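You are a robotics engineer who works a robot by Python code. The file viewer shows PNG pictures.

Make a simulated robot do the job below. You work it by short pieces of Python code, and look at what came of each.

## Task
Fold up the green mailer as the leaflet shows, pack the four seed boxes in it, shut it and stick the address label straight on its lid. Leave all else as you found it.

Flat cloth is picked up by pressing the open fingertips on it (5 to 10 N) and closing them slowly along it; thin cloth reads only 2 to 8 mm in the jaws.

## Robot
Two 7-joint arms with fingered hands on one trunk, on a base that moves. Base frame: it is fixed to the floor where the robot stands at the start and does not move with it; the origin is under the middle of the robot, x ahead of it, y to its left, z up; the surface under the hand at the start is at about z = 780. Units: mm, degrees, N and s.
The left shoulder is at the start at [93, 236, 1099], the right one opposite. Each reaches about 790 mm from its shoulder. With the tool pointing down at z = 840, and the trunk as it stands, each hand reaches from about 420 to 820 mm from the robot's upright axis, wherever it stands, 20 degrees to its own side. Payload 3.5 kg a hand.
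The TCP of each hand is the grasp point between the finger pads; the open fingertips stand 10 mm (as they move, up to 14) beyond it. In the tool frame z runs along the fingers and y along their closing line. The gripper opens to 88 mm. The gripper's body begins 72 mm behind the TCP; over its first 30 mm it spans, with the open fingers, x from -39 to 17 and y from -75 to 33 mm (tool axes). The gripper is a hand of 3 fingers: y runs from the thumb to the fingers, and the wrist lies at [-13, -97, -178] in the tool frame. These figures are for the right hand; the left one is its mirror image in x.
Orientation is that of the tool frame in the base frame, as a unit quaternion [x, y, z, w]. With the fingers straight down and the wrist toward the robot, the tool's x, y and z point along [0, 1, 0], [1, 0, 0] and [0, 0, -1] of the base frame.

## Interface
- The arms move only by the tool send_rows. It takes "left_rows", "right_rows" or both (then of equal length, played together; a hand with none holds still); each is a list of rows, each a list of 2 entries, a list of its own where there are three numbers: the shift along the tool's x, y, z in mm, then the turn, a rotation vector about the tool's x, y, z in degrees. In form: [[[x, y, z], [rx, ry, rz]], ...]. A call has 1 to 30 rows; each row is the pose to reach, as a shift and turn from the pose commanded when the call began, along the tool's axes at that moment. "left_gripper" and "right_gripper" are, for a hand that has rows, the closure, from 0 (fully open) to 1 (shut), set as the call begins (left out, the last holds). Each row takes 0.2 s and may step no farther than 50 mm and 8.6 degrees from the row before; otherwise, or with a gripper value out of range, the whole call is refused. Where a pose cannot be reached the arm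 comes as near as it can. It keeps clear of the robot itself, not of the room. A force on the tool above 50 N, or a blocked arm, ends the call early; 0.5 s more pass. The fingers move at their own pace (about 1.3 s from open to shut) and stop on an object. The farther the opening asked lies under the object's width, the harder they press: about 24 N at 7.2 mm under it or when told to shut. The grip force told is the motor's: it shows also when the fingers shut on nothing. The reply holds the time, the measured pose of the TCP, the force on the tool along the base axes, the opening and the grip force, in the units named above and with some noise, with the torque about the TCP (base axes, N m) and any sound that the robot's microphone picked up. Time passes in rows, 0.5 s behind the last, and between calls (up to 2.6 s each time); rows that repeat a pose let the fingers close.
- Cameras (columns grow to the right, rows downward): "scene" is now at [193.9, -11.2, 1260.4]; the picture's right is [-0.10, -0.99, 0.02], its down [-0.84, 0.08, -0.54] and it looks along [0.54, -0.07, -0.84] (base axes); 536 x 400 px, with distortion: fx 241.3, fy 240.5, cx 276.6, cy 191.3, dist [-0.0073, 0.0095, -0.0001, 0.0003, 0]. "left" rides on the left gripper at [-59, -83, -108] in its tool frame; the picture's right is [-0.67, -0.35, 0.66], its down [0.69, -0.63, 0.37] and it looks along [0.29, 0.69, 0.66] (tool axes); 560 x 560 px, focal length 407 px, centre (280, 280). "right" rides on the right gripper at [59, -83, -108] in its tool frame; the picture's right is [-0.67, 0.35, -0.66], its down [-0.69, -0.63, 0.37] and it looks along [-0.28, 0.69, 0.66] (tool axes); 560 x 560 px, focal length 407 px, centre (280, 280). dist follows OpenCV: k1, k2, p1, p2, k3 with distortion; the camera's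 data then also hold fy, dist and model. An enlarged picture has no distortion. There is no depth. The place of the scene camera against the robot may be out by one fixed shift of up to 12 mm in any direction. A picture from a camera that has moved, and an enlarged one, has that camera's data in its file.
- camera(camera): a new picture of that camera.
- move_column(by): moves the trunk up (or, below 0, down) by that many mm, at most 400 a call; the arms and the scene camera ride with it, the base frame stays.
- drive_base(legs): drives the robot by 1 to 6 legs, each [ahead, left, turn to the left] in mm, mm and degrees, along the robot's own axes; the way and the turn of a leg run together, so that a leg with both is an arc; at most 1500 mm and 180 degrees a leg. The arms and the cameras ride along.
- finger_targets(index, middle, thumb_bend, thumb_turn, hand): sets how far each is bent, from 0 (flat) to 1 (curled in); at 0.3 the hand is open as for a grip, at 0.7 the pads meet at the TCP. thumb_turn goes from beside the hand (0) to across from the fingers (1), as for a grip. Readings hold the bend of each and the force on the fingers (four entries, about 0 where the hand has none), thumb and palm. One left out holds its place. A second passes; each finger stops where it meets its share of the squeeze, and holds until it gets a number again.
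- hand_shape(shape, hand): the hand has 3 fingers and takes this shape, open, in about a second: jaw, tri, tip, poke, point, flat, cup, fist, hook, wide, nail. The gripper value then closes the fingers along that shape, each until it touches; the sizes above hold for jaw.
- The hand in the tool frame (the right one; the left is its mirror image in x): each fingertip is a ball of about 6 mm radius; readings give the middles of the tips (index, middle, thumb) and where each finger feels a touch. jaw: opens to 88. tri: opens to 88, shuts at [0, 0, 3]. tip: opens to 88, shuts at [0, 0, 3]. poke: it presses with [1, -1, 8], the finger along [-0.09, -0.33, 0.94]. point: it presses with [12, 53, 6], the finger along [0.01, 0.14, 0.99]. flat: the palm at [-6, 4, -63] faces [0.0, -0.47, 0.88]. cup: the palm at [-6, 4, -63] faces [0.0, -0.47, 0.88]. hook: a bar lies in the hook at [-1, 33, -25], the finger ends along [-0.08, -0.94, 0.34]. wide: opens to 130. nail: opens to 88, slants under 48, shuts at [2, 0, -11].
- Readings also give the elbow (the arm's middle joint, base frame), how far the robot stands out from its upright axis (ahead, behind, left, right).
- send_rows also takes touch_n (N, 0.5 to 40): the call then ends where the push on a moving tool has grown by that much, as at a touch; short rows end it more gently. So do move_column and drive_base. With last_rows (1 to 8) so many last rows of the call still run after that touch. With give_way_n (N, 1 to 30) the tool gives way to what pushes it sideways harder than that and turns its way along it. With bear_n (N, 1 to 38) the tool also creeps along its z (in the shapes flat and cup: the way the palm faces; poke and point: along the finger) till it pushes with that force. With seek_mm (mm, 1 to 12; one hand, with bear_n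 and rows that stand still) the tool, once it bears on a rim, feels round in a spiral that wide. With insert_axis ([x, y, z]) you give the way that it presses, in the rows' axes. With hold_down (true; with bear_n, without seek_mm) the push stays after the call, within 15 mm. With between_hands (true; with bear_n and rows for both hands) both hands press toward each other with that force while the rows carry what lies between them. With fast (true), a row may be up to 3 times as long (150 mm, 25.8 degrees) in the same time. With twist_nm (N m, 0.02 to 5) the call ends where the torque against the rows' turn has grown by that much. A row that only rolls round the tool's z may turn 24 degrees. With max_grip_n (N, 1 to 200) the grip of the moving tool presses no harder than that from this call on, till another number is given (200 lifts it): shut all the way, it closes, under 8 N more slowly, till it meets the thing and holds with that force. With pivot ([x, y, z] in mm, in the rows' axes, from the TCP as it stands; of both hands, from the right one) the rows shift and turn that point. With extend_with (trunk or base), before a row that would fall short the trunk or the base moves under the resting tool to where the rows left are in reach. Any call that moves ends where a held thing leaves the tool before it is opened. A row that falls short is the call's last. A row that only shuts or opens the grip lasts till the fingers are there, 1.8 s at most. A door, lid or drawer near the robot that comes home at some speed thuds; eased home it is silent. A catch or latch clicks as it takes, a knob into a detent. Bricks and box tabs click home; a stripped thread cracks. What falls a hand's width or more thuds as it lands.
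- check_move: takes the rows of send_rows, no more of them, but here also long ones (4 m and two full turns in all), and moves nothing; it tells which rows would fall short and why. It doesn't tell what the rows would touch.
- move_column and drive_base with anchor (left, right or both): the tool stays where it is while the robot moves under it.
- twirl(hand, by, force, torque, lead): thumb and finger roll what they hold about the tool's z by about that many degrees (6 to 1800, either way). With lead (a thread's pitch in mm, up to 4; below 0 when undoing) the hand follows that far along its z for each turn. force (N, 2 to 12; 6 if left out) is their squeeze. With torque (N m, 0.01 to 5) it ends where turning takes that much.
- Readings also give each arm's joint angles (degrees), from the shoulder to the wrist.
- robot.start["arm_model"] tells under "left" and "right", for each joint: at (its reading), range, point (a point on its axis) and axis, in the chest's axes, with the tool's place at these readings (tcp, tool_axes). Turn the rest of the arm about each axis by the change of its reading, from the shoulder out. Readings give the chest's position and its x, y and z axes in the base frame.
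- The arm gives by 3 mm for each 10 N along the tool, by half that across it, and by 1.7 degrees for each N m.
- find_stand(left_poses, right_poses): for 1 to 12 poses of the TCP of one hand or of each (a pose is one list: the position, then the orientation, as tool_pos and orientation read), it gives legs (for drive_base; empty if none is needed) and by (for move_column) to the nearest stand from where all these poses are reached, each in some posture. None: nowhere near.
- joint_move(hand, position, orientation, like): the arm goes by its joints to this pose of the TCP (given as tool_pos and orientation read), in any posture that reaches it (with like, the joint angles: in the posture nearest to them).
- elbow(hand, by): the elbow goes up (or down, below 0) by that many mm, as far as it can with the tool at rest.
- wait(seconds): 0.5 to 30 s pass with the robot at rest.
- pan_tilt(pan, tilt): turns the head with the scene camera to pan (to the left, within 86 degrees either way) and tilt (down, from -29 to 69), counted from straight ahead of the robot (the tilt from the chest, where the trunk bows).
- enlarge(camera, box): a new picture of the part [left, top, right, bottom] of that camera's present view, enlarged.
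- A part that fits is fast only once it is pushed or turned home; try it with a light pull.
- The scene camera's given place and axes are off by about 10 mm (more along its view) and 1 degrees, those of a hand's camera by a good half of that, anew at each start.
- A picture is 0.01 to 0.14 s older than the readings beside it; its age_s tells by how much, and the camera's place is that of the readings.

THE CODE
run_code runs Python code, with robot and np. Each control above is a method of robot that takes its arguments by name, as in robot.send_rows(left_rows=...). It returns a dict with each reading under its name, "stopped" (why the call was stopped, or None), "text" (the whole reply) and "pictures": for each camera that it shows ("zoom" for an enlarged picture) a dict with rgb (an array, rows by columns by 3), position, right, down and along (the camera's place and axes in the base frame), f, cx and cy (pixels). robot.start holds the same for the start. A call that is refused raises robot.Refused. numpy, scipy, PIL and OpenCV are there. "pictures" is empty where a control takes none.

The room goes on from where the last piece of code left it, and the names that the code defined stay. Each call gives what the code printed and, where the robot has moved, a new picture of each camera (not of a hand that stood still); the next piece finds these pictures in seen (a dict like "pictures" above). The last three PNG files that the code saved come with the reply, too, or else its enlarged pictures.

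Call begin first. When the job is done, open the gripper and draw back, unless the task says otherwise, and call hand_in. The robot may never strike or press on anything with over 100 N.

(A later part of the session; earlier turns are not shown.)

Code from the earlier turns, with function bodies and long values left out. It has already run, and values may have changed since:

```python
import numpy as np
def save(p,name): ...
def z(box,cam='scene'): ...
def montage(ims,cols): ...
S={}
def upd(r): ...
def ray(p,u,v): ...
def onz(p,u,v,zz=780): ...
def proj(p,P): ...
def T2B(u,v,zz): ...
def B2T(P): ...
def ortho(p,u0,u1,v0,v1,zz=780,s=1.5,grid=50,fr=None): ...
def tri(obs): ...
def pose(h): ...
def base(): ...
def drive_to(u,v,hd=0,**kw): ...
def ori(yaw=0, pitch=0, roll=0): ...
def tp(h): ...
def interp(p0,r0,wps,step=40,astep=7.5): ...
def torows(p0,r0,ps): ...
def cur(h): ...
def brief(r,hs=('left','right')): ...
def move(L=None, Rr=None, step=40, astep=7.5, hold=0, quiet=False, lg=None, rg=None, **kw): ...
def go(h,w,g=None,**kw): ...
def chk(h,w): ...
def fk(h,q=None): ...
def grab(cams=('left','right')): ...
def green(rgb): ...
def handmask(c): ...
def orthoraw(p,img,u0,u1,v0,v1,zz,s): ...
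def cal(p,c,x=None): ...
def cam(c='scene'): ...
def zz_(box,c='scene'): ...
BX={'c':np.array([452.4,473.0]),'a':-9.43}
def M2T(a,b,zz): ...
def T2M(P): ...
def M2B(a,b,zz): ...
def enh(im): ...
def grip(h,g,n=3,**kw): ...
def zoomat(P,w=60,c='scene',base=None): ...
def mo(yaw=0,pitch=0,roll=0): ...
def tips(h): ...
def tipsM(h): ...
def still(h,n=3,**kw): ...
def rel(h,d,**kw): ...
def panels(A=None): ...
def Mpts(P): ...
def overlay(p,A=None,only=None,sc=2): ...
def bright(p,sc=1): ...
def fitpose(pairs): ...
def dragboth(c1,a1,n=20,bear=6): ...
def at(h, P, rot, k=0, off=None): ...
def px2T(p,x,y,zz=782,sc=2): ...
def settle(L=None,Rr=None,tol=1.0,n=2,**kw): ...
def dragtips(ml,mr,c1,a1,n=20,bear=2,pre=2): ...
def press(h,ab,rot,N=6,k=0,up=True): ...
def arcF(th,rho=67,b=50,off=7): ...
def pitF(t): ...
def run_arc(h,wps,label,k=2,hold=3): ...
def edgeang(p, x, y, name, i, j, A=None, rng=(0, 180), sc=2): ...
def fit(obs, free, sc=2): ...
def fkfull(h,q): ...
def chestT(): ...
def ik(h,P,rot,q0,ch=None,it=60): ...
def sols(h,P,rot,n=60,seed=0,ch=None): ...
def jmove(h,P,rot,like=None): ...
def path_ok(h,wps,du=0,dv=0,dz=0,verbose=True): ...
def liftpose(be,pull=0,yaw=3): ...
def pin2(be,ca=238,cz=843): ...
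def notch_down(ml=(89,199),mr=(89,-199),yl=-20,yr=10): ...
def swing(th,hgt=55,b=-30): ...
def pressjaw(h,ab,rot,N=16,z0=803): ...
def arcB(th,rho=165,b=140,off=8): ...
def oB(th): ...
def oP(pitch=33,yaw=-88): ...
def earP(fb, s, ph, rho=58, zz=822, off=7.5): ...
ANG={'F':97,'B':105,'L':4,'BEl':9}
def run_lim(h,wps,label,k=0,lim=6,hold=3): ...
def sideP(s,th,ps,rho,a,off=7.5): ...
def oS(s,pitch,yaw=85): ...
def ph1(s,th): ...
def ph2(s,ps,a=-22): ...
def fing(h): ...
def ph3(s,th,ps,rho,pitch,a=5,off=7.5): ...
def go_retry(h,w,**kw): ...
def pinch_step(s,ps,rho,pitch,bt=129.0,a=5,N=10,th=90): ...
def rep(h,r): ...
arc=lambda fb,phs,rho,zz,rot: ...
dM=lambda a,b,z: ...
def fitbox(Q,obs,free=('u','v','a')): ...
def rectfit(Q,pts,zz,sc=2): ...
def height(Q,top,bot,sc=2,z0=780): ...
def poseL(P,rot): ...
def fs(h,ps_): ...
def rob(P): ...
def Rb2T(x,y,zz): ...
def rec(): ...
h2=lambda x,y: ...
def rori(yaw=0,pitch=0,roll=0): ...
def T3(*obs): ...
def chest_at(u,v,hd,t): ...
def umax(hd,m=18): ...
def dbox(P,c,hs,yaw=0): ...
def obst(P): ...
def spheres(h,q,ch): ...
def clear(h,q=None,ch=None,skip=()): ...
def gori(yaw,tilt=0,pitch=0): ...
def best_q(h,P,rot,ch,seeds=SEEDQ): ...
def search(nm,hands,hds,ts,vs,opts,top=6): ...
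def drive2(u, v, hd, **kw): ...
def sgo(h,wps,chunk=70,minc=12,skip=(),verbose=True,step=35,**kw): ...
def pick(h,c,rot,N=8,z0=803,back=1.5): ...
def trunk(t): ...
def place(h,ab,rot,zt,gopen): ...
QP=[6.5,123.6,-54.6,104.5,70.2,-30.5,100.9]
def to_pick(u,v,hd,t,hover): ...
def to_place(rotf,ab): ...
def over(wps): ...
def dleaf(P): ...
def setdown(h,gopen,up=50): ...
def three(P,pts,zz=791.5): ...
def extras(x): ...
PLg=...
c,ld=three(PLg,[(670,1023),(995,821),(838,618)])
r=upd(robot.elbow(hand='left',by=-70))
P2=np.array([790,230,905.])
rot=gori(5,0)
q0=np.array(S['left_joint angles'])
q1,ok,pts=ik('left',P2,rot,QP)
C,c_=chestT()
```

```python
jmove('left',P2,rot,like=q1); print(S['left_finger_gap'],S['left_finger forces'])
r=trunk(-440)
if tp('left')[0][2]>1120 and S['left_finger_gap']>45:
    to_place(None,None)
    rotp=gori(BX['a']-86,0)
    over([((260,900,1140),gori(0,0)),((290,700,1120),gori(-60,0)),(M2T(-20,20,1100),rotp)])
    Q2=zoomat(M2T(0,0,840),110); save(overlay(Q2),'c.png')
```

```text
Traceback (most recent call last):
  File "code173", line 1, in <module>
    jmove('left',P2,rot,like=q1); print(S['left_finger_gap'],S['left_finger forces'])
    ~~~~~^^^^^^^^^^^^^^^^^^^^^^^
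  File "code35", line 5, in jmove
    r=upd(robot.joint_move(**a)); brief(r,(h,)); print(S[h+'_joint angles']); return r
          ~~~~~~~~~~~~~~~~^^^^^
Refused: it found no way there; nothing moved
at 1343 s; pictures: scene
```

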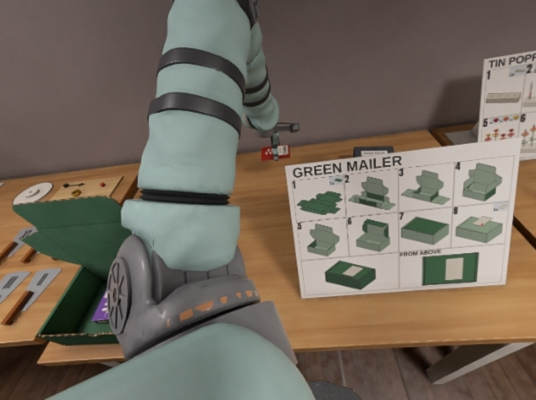

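```python
sgo('left',[((820,245,865),gori(-5,0))],chunk=30,step=15)
r=upd(robot.elbow(hand='left',by=-50)); print(S['left_joint angles'],B2T(S['left_elbow']).round(),clear('left'),S['left_finger_gap'],tp('left')[0].round()); extras(r)
```

```text
[790. 221. 893.] [-35.0, 142.0, -35.0, 95.0, 159.0, 4.0, 25.0] {'leaf': 107, 'disp': 212, 'wall': 161, 'table': 170, 'tray': 263, 'lid': 184} err 0.9
[805. 231. 880.] [-37.0, 136.0, -32.0, 90.0, 156.0, 2.0, 23.0] {'leaf': 113, 'disp': 216, 'wall': 147, 'table': 156, 'tray': 263, 'lid': 176} err 2.3
[821. 248. 865.] [-41.0, 131.0, -28.0, 85.0, 154.0, 1.0, 21.0] {'leaf': 121, 'disp': 223, 'wall': 132, 'table': 141, 'tray': 263, 'lid': 165} err 3.3
[-60.4, 146.0, -31.6, 83.1, 97.9, 21.8, 86.6] [ 528.  199. 1241.] {'leaf': 98, 'disp': 224, 'wall': 131, 'table': 143, 'tray': 269, 'lid': 183} 53.3 [820. 247. 866.]
    left hand out of reach, approached as far as the arm can row 1
at 1347 s; pictures: scene, left
```

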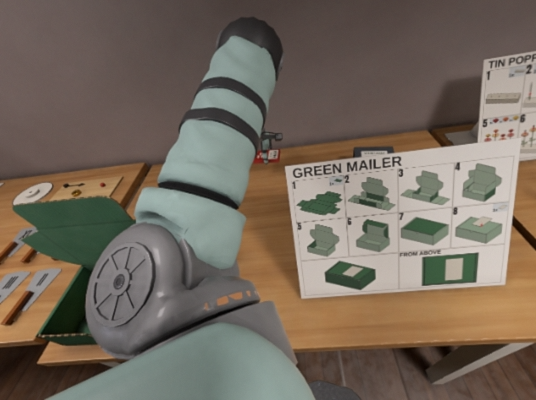

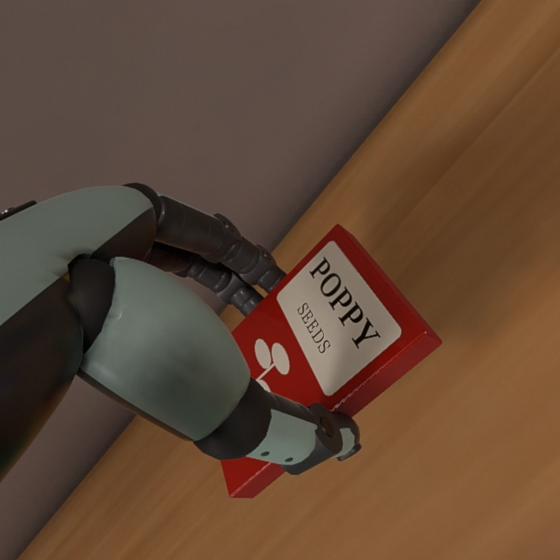

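```python
r=upd(robot.elbow(hand='left',by=30)); print(S['left_joint angles'],B2T(S['left_elbow']).round(),clear('left')); extras(r)
P2=np.array([800,240,890.]); rot=gori(5,0)
q0=np.array(S['left_joint angles']); q1,ok,pts=ik('left',P2,rot,QP); print(ok,q1.round())
C,c_=chestT(); mc=999
for s in np.linspace(0,1,7):
    q=q0+(q1-q0)*s; p,Rm,_,_=fkfull('left',q); cl=clear('left',q); mc=min(mc,*cl.values()); print((C@p+c_).round(),(C@Rm)[:,2].round(2),min(cl.values()))
if mc>50:
    try: jmove('left',P2,rot,like=q1); print(S['left_finger_gap'],S['left_finger forces'])
    except robot.Refused as e: print('refused',e)
```

```text
[-48.5, 135.8, -27.5, 83.8, 100.0, 7.6, 77.7] [ 531.  254. 1258.] {'leaf': 116, 'disp': 222, 'wall': 130, 'table': 143, 'tray': 266, 'lid': 173}
True [  7. 122. -53.  94.  80. -31. 102.]
[820. 249. 868.] [ 0.01 -0.   -1.  ] 116
[819. 255. 881.] [ 0.01  0.   -1.  ] 125
[817. 259. 889.] [ 0.  0. -1.] 131
[813. 261. 893.] [-0.  0. -1.] 135
[809. 259. 894.] [-0.01  0.   -1.  ] 135
[804. 252. 892.] [-0.01  0.   -1.  ] 130
[800. 240. 890.] [-0. -0. -1.] 122
left p [798.3 240.3 890.4] z [-0.01  0.   -1.  ] y [ 1.    0.09 -0.  ] F [ 0.5  0.4 -0.4] gap 52.8 ff [4.1, 2.9, 0.0, 0.0, 7.0, 0.0] elb [ 517.  346. 1268.]
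   left_touch : [[-4.4, 29.3, 3.2], [10.2, 27.7, 3.7], [0.7, -29.1, 2.6]]
   stops so far : 1
[6.9, 123.4, -52.9, 94.8, 81.2, -29.6, 101.0]
52.8 [4.1, 2.9, 0.0, 0.0, 7.0, 0.0]
at 1350 s; pictures: scene, left
```

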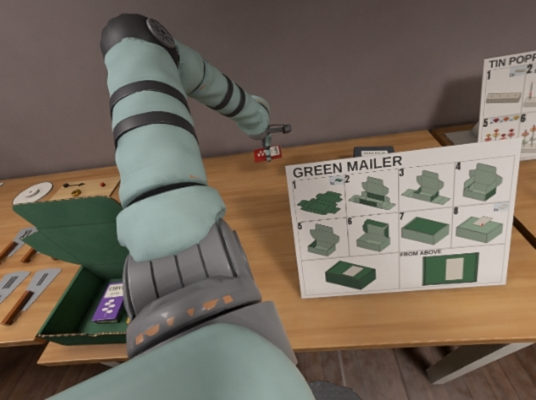

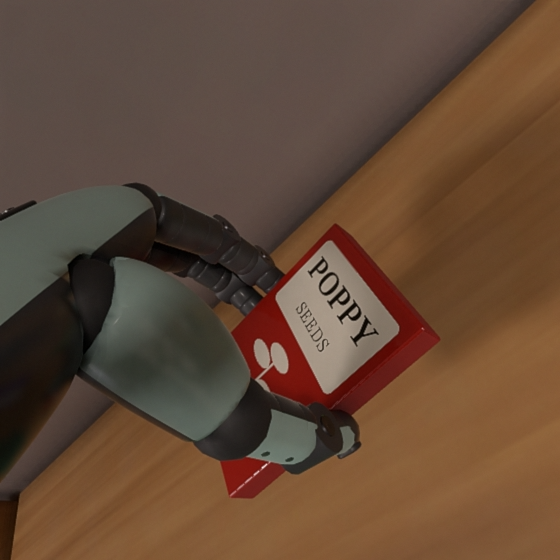

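```python
r=trunk(-440)
sgo('left',[((790,230,1140),gori(5,0))],verbose=False)
if tp('left')[0][2]>1125 and S['left_finger_gap']>45:
    to_place(None,None)
    rotp=gori(BX['a']-86,0)
    over([((260,900,1140),gori(0,0)),((290,700,1120),gori(-60,0)),(M2T(-20,20,1100),rotp)])
    Q2=zoomat(M2T(0,0,840),110); save(overlay(Q2),'c.png')
```

```text
trunk None [-440.0, 15.0] [ 799.  239. 1121.] [-109. -204. 1193.]
[ 790.  231. 1142.] [7.0, 112.0, -42.0, 90.0, 84.0, -52.0, 99.0] {'leaf': 250, 'disp': 413, 'wall': 162, 'table': 418, 'tray': 466, 'lid': 299} err 2.0
{'leaf': 250, 'disp': 413, 'wall': 162, 'table': 418, 'tray': 466, 'lid': 299}
drive None (array([-153.34786254,  486.29995173]), np.float64(0.20000000000000284))
[ 159. 1191. 1141.] 52.2 [6.7, 111.9, -41.7, 90.2, 84.2, -51.9, 98.6]
[ 359.  608. 1098.] [56.0, 41.0, -48.0, 76.0, 119.0, -83.0, -29.0] {'leaf': 446, 'disp': 742, 'wall': 573, 'table': 378, 'tray': 298, 'lid': 113} err 2.4
trunk None [-248.0, 206.0] [357. 610. 911.] [ 176.  189. 1005.]
{'leaf': 411, 'disp': 683, 'wall': 575, 'table': 188, 'tray': 108, 'lid': 47} [57.4, 46.4, -44.5, 87.9, 116.3, -83.3, -21.7] 51.8
at 1376 s; pictures: scene, right, left, c.png
```

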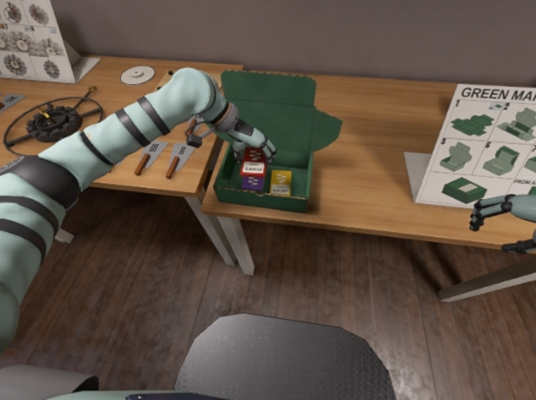

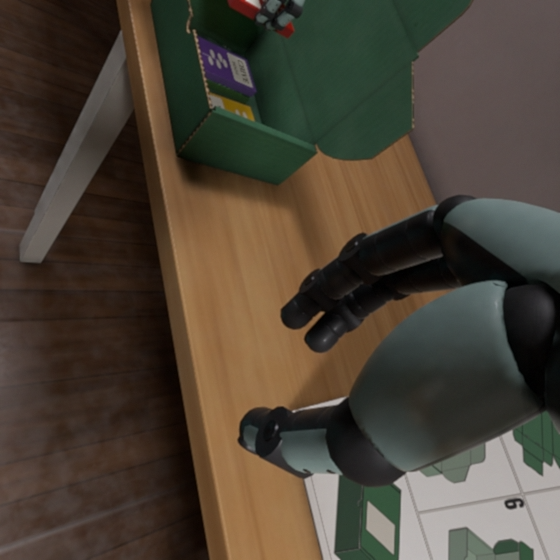

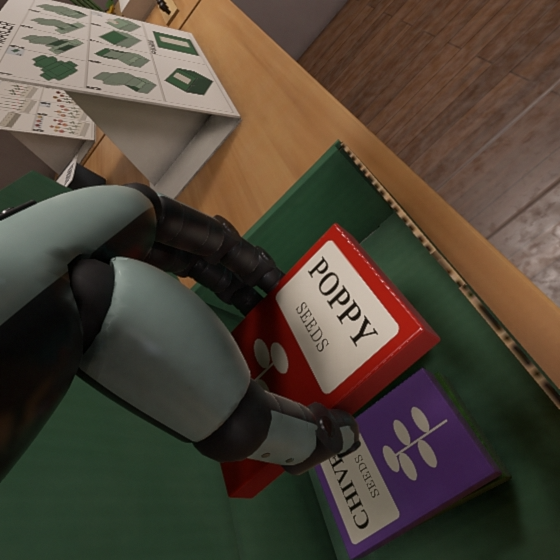

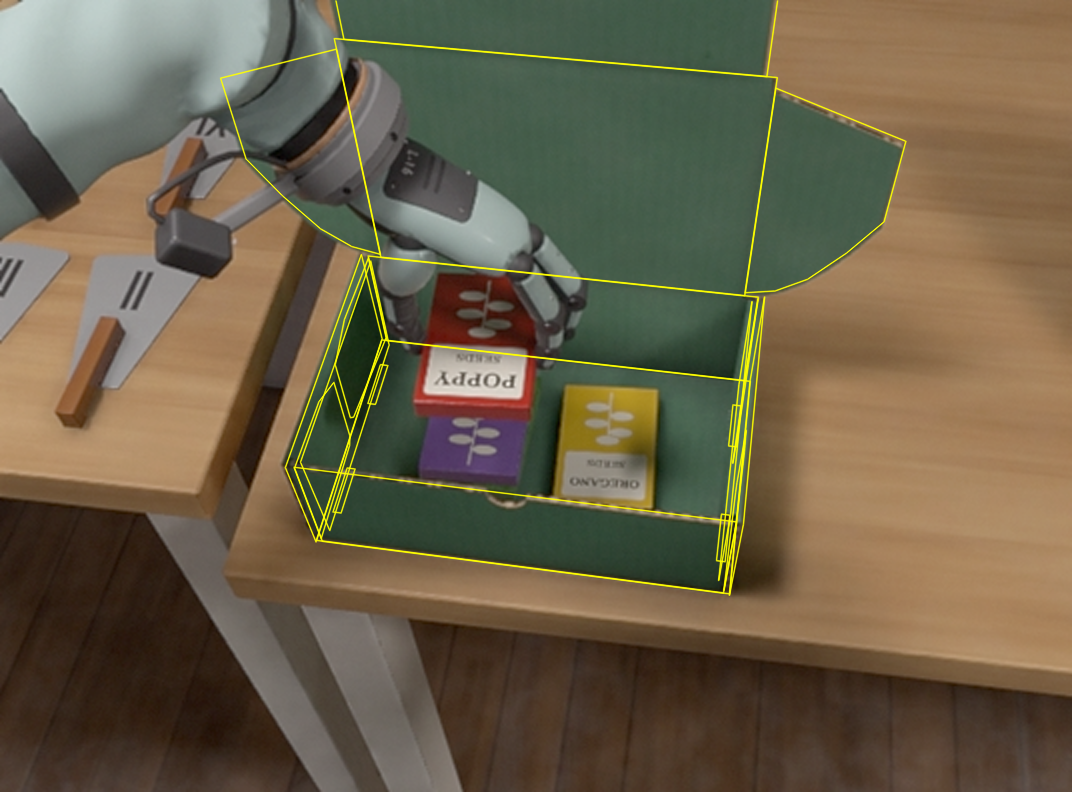

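```python
go('left',[(M2T(-10,-42,900),rotp)],quiet=True,step=25)
place('left',(9,-42),rotp,804,0.27)
go('left',[(M2T(-40,20,910),rotp),(M2T(-130,240,930),mo(-60,0))],quiet=True,step=30)
Q2=zoomat(M2T(0,0,820),100); save(overlay(Q2),'c.png'); save(bright(Q2,2),'a.png')
```

```text
touch [[8.3, -74.4, 802.2], [21.8, -72.8, 802.0], [8.0, -8.6, 803.6]] True [0.6 0.8 0.6]
    stopped in row 9 (left hand) the force on the tool changed by as much as was asked; the commanded pose now lies on the row's line, as far along as the tool got
gap 63.8
at 1391 s; pictures: scene, left, c.png, a.png
```

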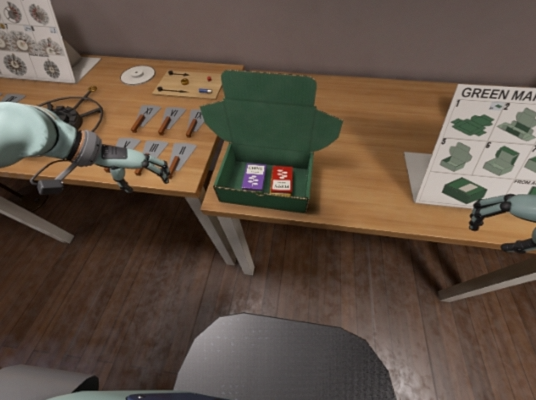

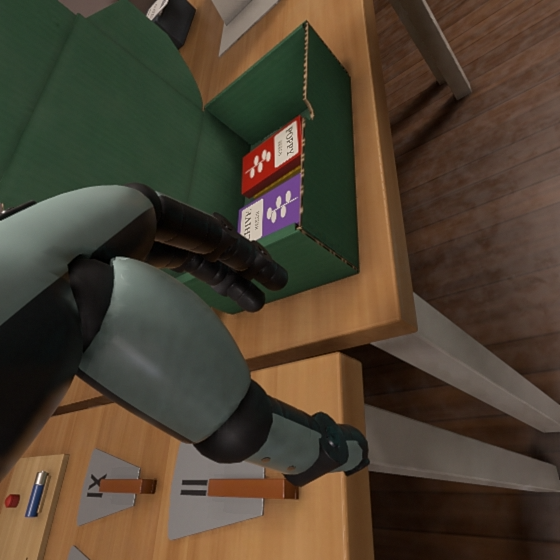

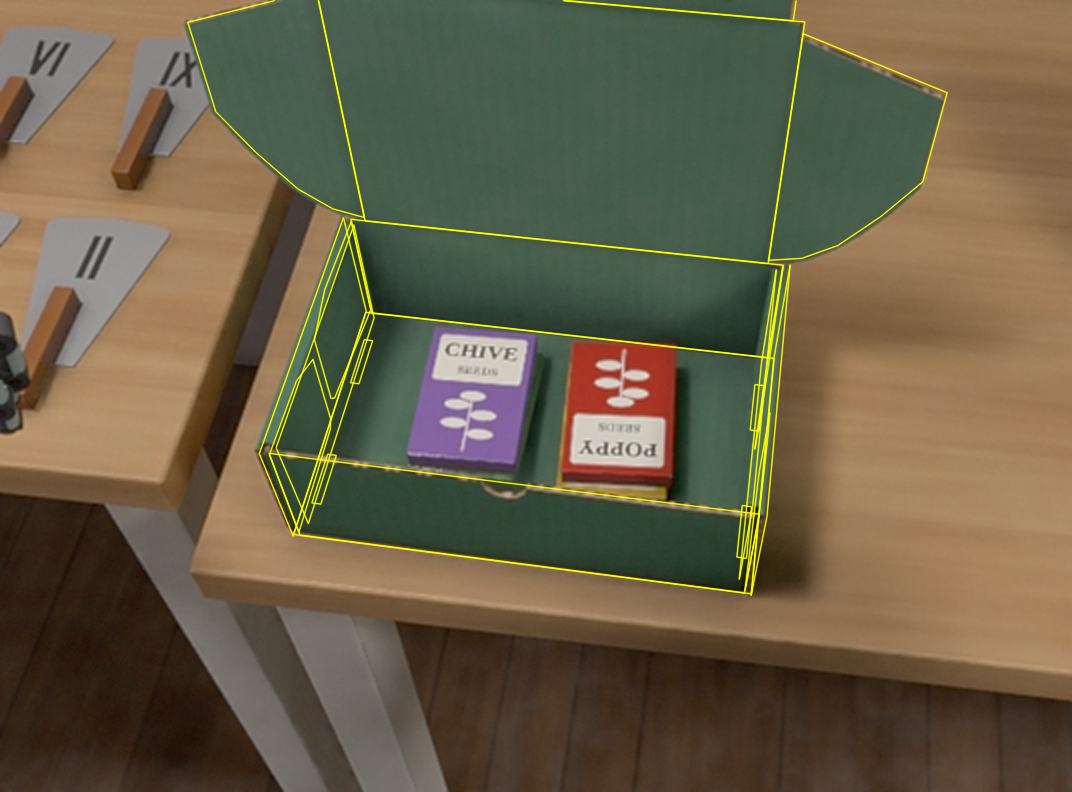

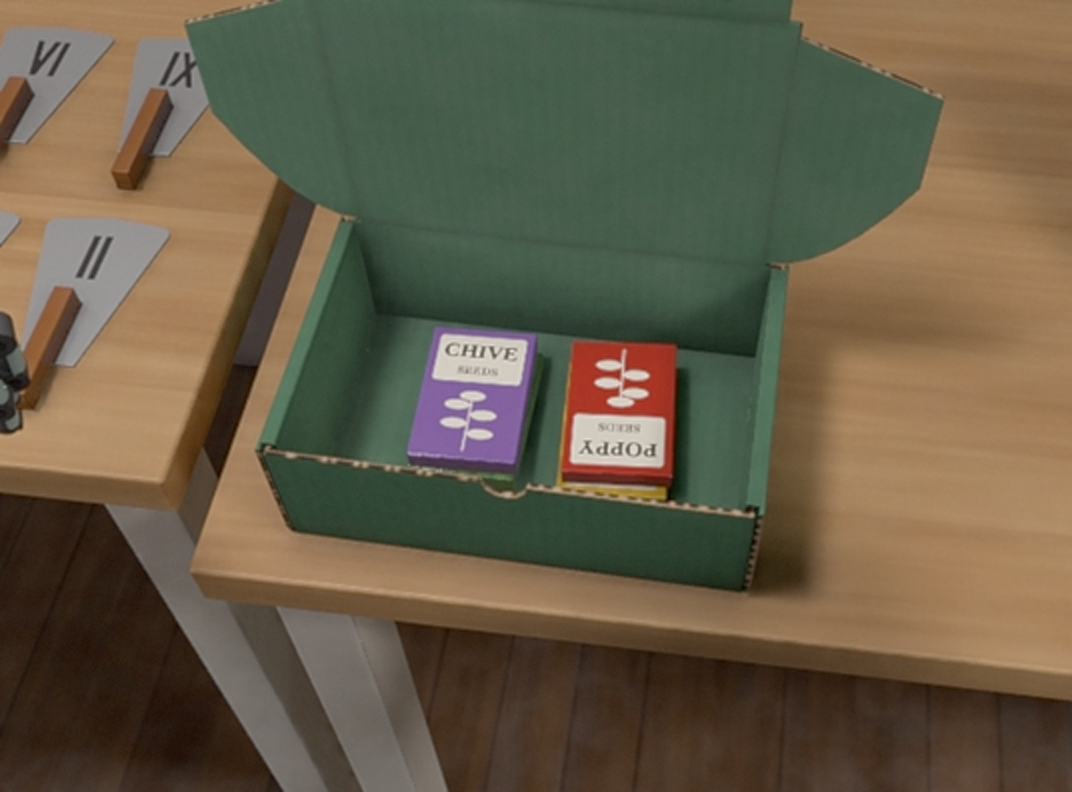

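```python
drive2(-70,590,0); upd(robot.pan_tilt(pan=0,tilt=50))
upd(robot.hand_shape(shape='point',hand='left'))
AW=[81.]
def wingP(s,th,rho=57,zz=948,off=7.5):
    t=np.radians(th); return M2T(AW[0]-rho*np.sin(t)+off*np.cos(t),s*(110+rho*np.cos(t)+off*np.sin(t)),zz)
def warc(s,ths,zz=948,rho=57):
    h='left' if s>0 else 'right'
    return [at(h,wingP(s,t,rho,zz),oS(s,9,np.interp(t,[40,120],[85,72])),0) for t in ths]
print('left'); path_ok('left',[(M2T(0,290,950),oS(1,9,80))]+warc(1,[-10,40,90,130]))
rH=oS(-1,-6,90)
print('right'); path_ok('right',[(M2T(-60,-150,950),mo(70,0)),(M2T(-10,24,900),rH),(M2T(12,24,808),rH)])
Q2=zoomat(M2T(0,0,900),130); save(overlay(Q2),'c.png')
```

```text
drive None (array([-69.41896071, 585.46259308]), np.float64(0.0))
left
True [ 34.  72. -25.  97. 139. -82. -39.] margin 25.0 elb [ 101. 1094. 1098.]
True [ 57.  51. -37.  69. 135. -92. -41.] margin 29.0 elb [ 210. 1005. 1080.]
True [ 50.  57. -35.  85. 133. -86. -36.] margin 31.0 elb [ 176. 1038. 1075.]
True [ 45.  60. -36. 102. 120. -71. -22.] margin 42.0 elb [ 156. 1053. 1072.]
True [ 48.  57. -40. 105. 109. -66. -11.] margin 39.0 elb [ 171. 1039. 1068.]
right
True [ 44.  65. -38. 127. 101. -74.  13.] margin 17.0 elb [ 140.  104. 1088.]
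True [ 64.  29. -56.  94. 100. -84.   3.] margin 50.0 elb [ 253.  278. 1052.]
True [ 57.  22. -56.  79.  92. -76. -13.] margin 45.0 elb [ 232.  302. 1007.]
at 1396 s; pictures: scene, right, left, c.png
```

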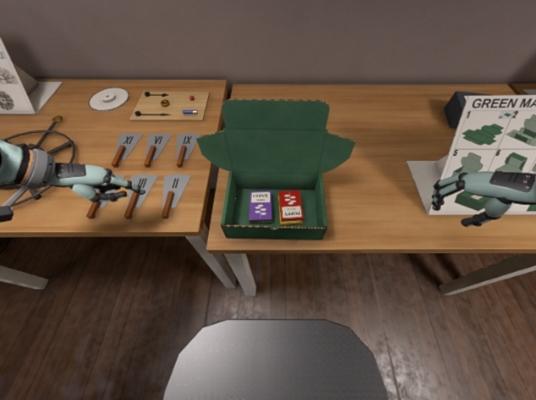

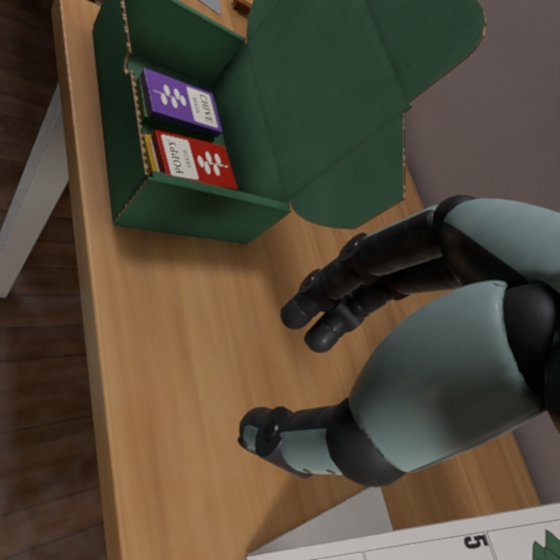

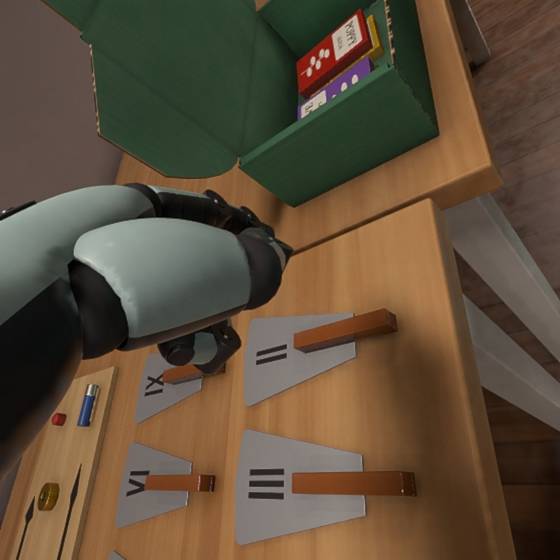

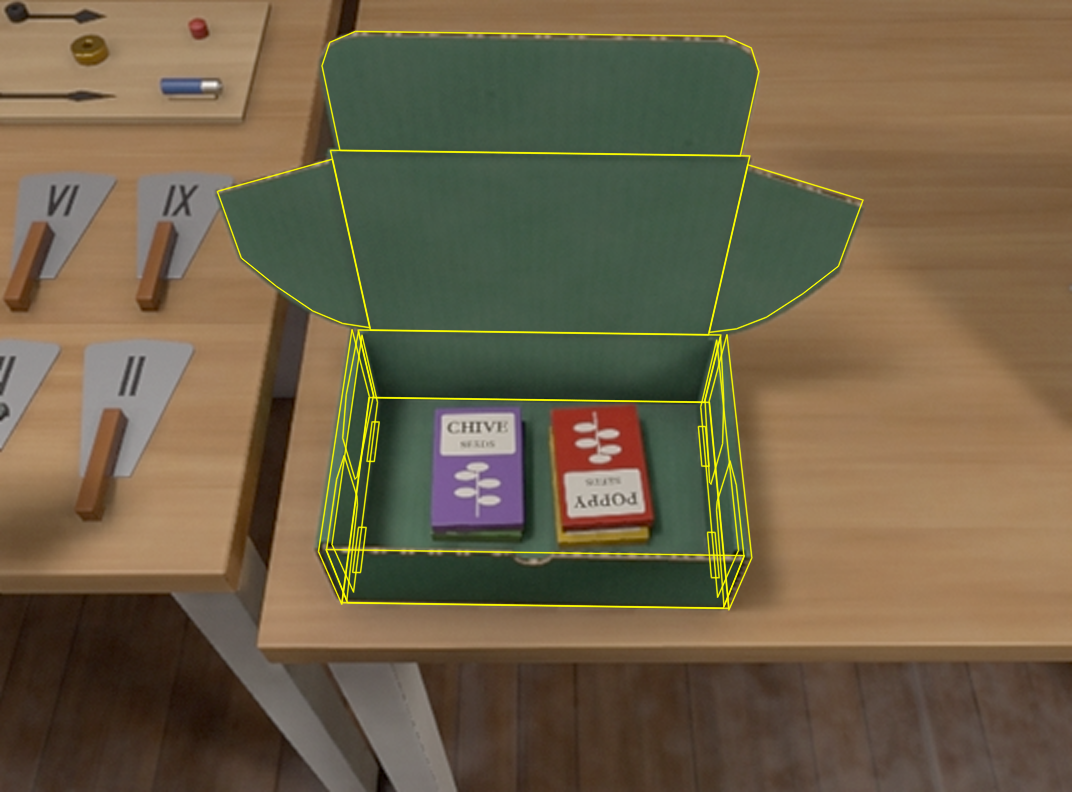

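```python
print([T2M(np.r_[px2T(Q2,*p,805),805]).round() for p in[(435,408),(520,407),(523,526),(432,525),(553,407),(637,405),(653,519),(562,524)]])
grip('right',1.0,6,max_grip_n=24)
sgo('right',[(M2T(-70,-150,960),mo(70,0)),(M2T(-15,24,900),rH),(M2T(-5,24,830),rH)],chunk=120,minc=-50,skip=('tray',),verbose=False)
r=go('left',[(M2T(0,290,950),oS(1,9,80)),(M2T(95,275,950),oS(1,9,85))],quiet=True,step=30); extras(r)
pressjaw('right',(10,24),rH,15,z0=820); print(tipsM('right'),clear('right'))
pl=cam('left'); save(overlay(pl),'a.png')
Q2=zoomat(M2T(0,0,900),130); save(overlay(Q2),'c.png')
```

```text
[array([ 53.,  70., 805.]), array([ 55.,  12., 805.]), array([-35.,   8., 805.]), array([-35.,  66., 805.]), array([ 56., -10., 805.]), array([ 58., -67., 805.]), array([-28., -74., 805.]), array([-33., -16., 805.])]
[370. 613. 828.] [58.0, 26.0, -59.0, 88.0, 92.0, -76.0, -6.0] {'leaf': 198, 'disp': 504, 'wall': 557, 'table': 105, 'lid': 25} err 3.2
press right [  7.6  24.9 815.9] [0.77, 0.78, 12.19]
[[  3.7  22.5 813.8]
 [ 17.2  24.5 813.7]
 [  9.4  27.7 815.2]] {'leaf': 201, 'disp': 508, 'wall': 543, 'table': 92, 'tray': 12, 'lid': 11}
at 1414 s; pictures: scene, right, left, a.png, c.png
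```

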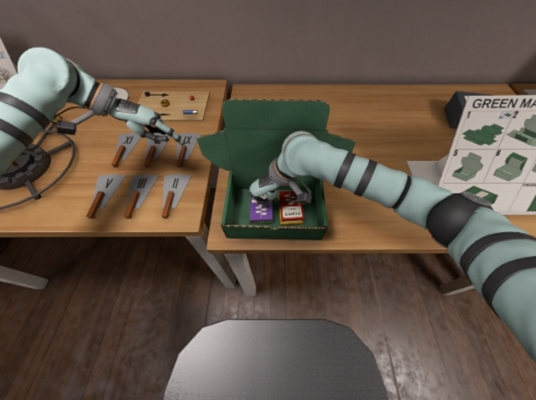

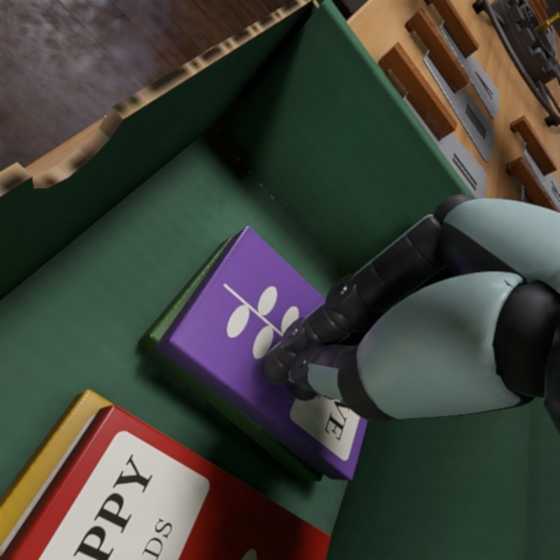

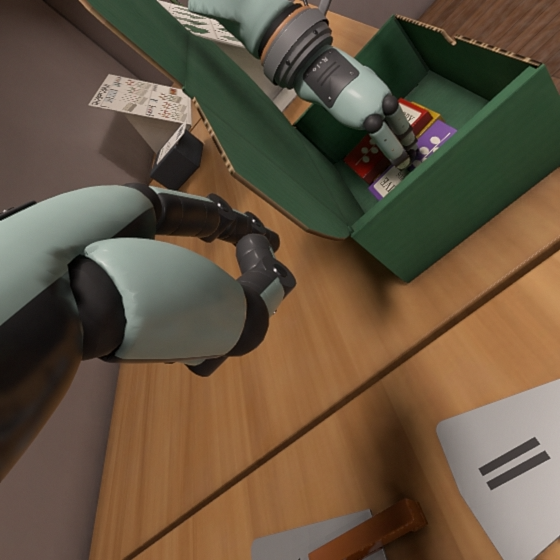

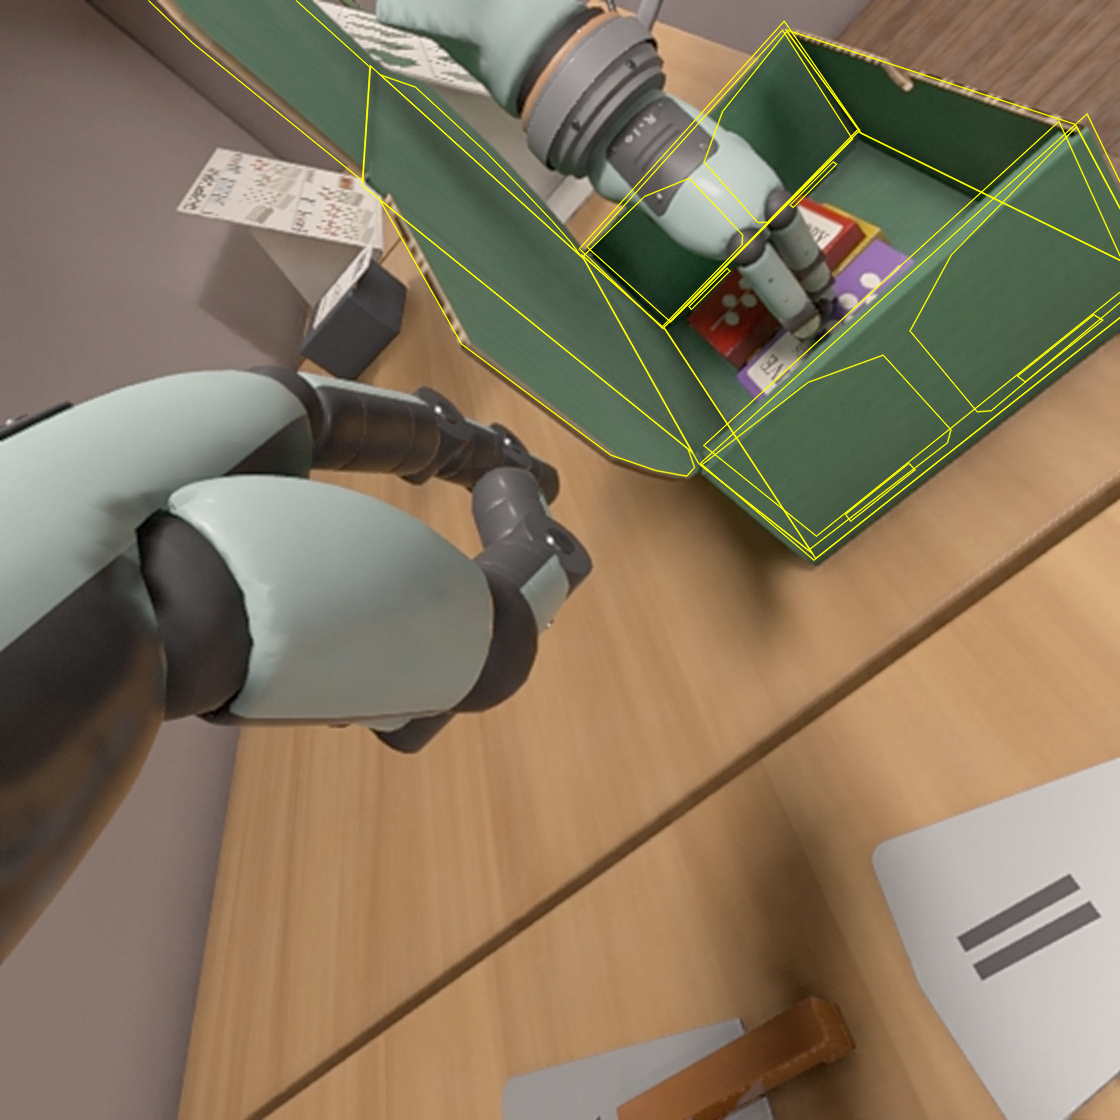

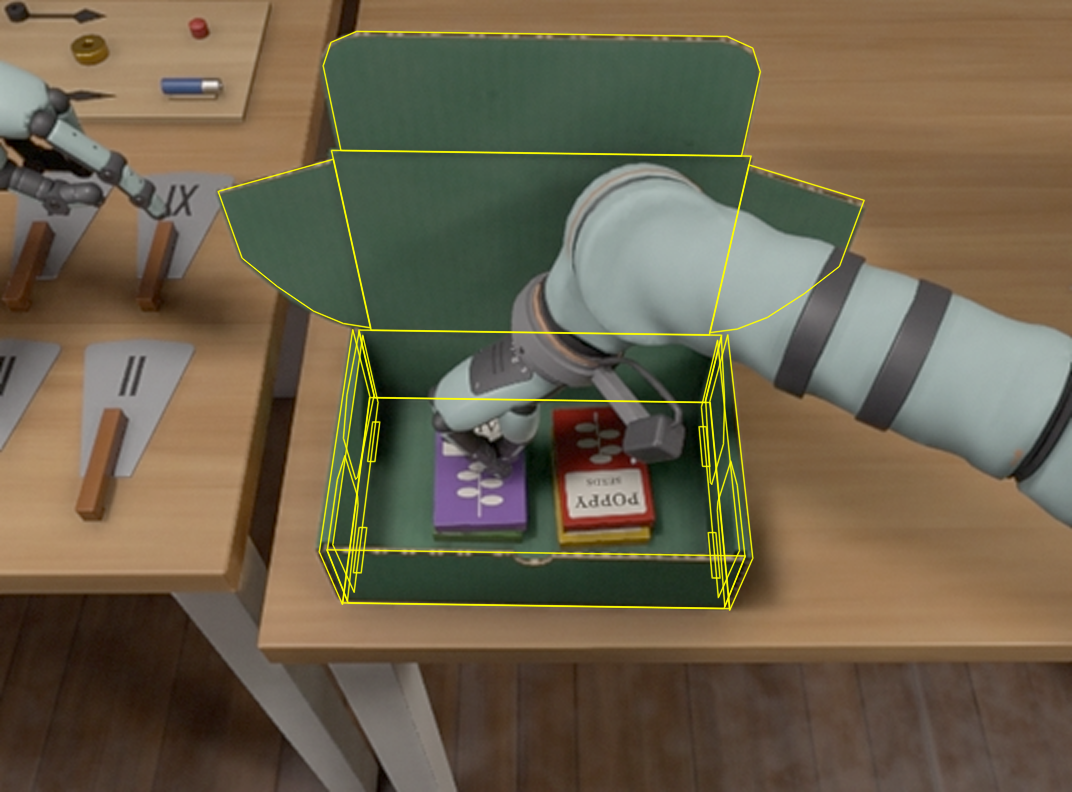

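```python
def onb(p,x,y,b,sc=2):
    o,d=ray(p,(x+.5)/sc-.5,(y+.5)/sc-.5); o=T2M(B2T(o)); d=T2M(B2T(ray(p,(x+.5)/sc-.5,(y+.5)/sc-.5)[0]+d*100))-o
    return (o+d*(b-o[1])/d[1]).round(1)
def ona(p,x,y,a,sc=2):
    o0,d=ray(p,(x+.5)/sc-.5,(y+.5)/sc-.5); o=T2M(B2T(o0)); d=T2M(B2T(o0+d*100))-o
    return (o+d*(a-o[0])/d[0]).round(1)
print('ring',onb(pl,527,140,-30),onb(pl,560,175,-20),'housing',onb(pl,378,22,-80),onb(pl,440,32,-70))
print([T2M(x).round() for x in spheres('right',np.array(S['right_joint angles']),chestT())[2][4:]])
```

```text
ring [ 50.5 -30.  944.6] [ 50.4 -20.  926.2] housing [  63.3  -80.  1015.8] [ 46.8 -70.  994.1]
[array([ -75., -225., 1001.]), array([  15.,  -53., 1004.]), array([ 16., -25., 957.])]
at 1414 s; pictures: none, as the robot has not moved
```

```python
rel('right',(0,0,8),quiet=True)
pressjaw('right',(28,24),rH,15,z0=822); print(tipsM('right'))
w=warc(1,[-12]); r=go('left',[(w[0][0]+dM(3,30,0),w[0][1]),w[0]],quiet=True,step=15); settle(L=w[0])
r=run_lim('left',warc(1,[-4,4,12,20,30,40]),40,lim=6)
ANG['Wl']=40
pl=cam('left'); save(overlay(pl),'a.png')
Q2=zoomat(M2T(0,30,900),130); save(overlay(Q2),'c.png')
```

```text
press right [ 24.8  24.5 815.5] [-0.02, 0.4, 12.69]
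[[ 19.4  23.  814. ]
 [ 34.1  24.1 813.7]
 [ 24.8  27.6 814.5]]
40 [ 48.1 161.8 948.4] [1.43 0.69 0.04] [1.5, 0.0, 0.0, 0.1, 0.1, 0.1] [[-15.9, 56.4, -2.3], None, None]
at 1427 s; pictures: scene, right, left, a.png, c.png
```

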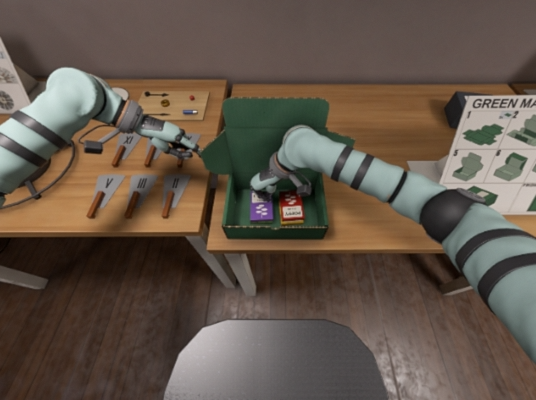

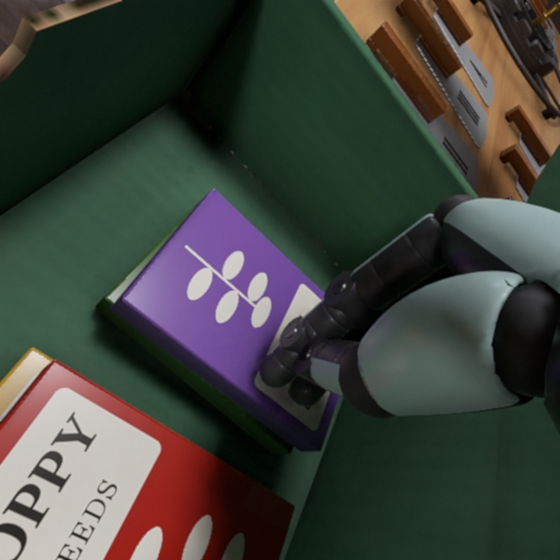

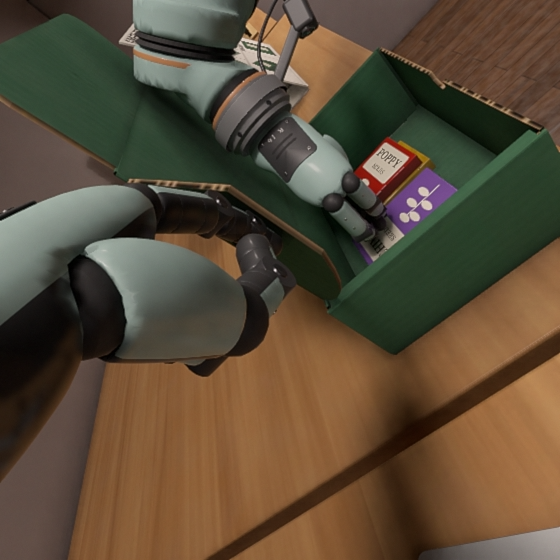

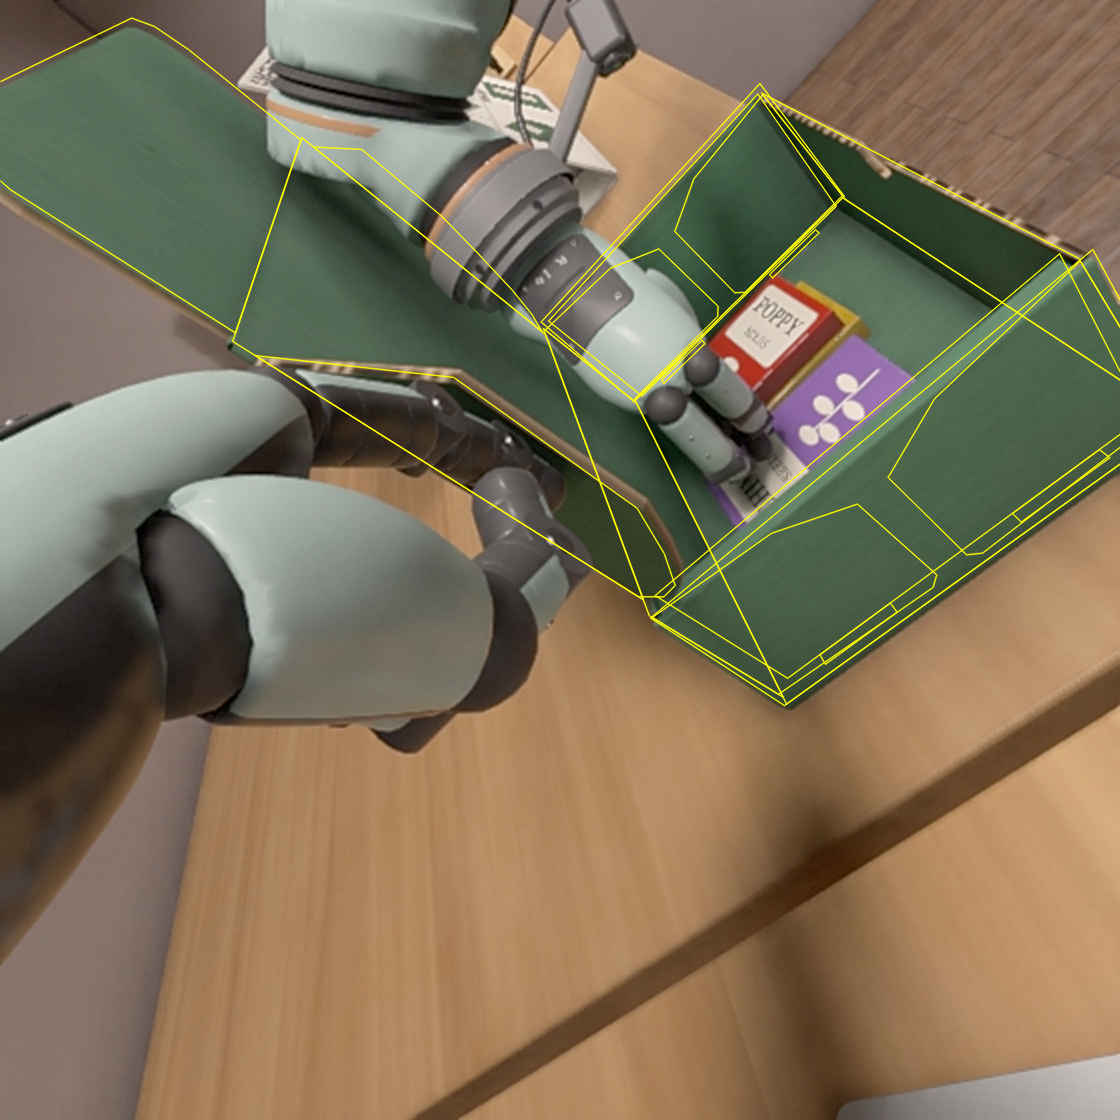

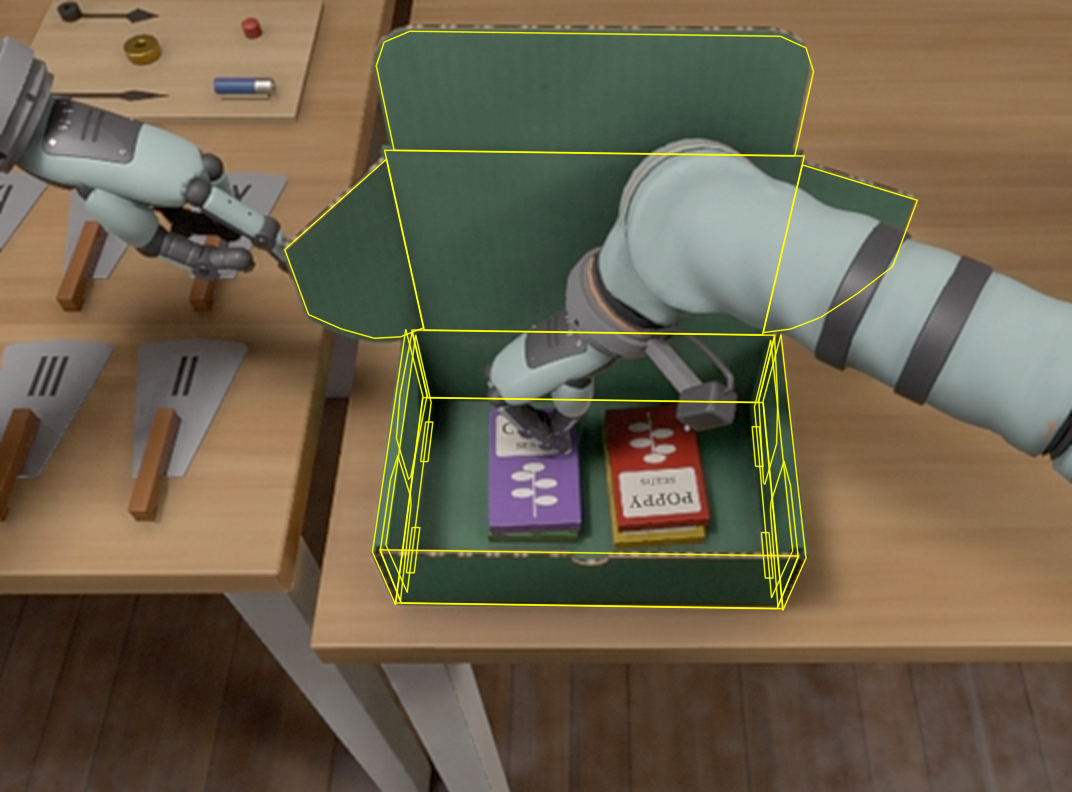

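```python
AW[0]=82
r=run_lim('left',warc(1,[50,60,70,80,90]),90,lim=5)
if not r['stopped']: r=run_lim('left',warc(1,[98,106,114,121,128]),128,lim=4)
ANG['Wl']=128; Qa=zoomat(M2T(0,30,900),130); save(overlay(Qa),'a.png')
r=run_lim('left',warc(1,[115,100,85,70,55]),55,lim=4,hold=1)
ANG['Wl']=86; Q2=zoomat(M2T(0,30,900),130); save(overlay(Q2),'c.png')
```

```text
90 [ 30.9 114.9 949.1] [-0.17  1.37 -0.01] [1.3, 0.0, 0.0, 0.0, 0.0, 0.0] [[-14.9, 57.9, 4.3], None, None]
128 [ 30.   80.9 945.1] [-0.8   1.64 -0.76] [1.7, 0.0, 0.0, 0.1, 0.1, 0.0] [[-8.7, 57.6, 4.8], None, None]
55 [ 42.9 147.5 950.2] [-0.8   1.64 -0.76] [0.1, 0.0, 0.0, 0.0, 0.1, 0.0] None
at 1437 s; pictures: scene, left, a.png, c.png
```

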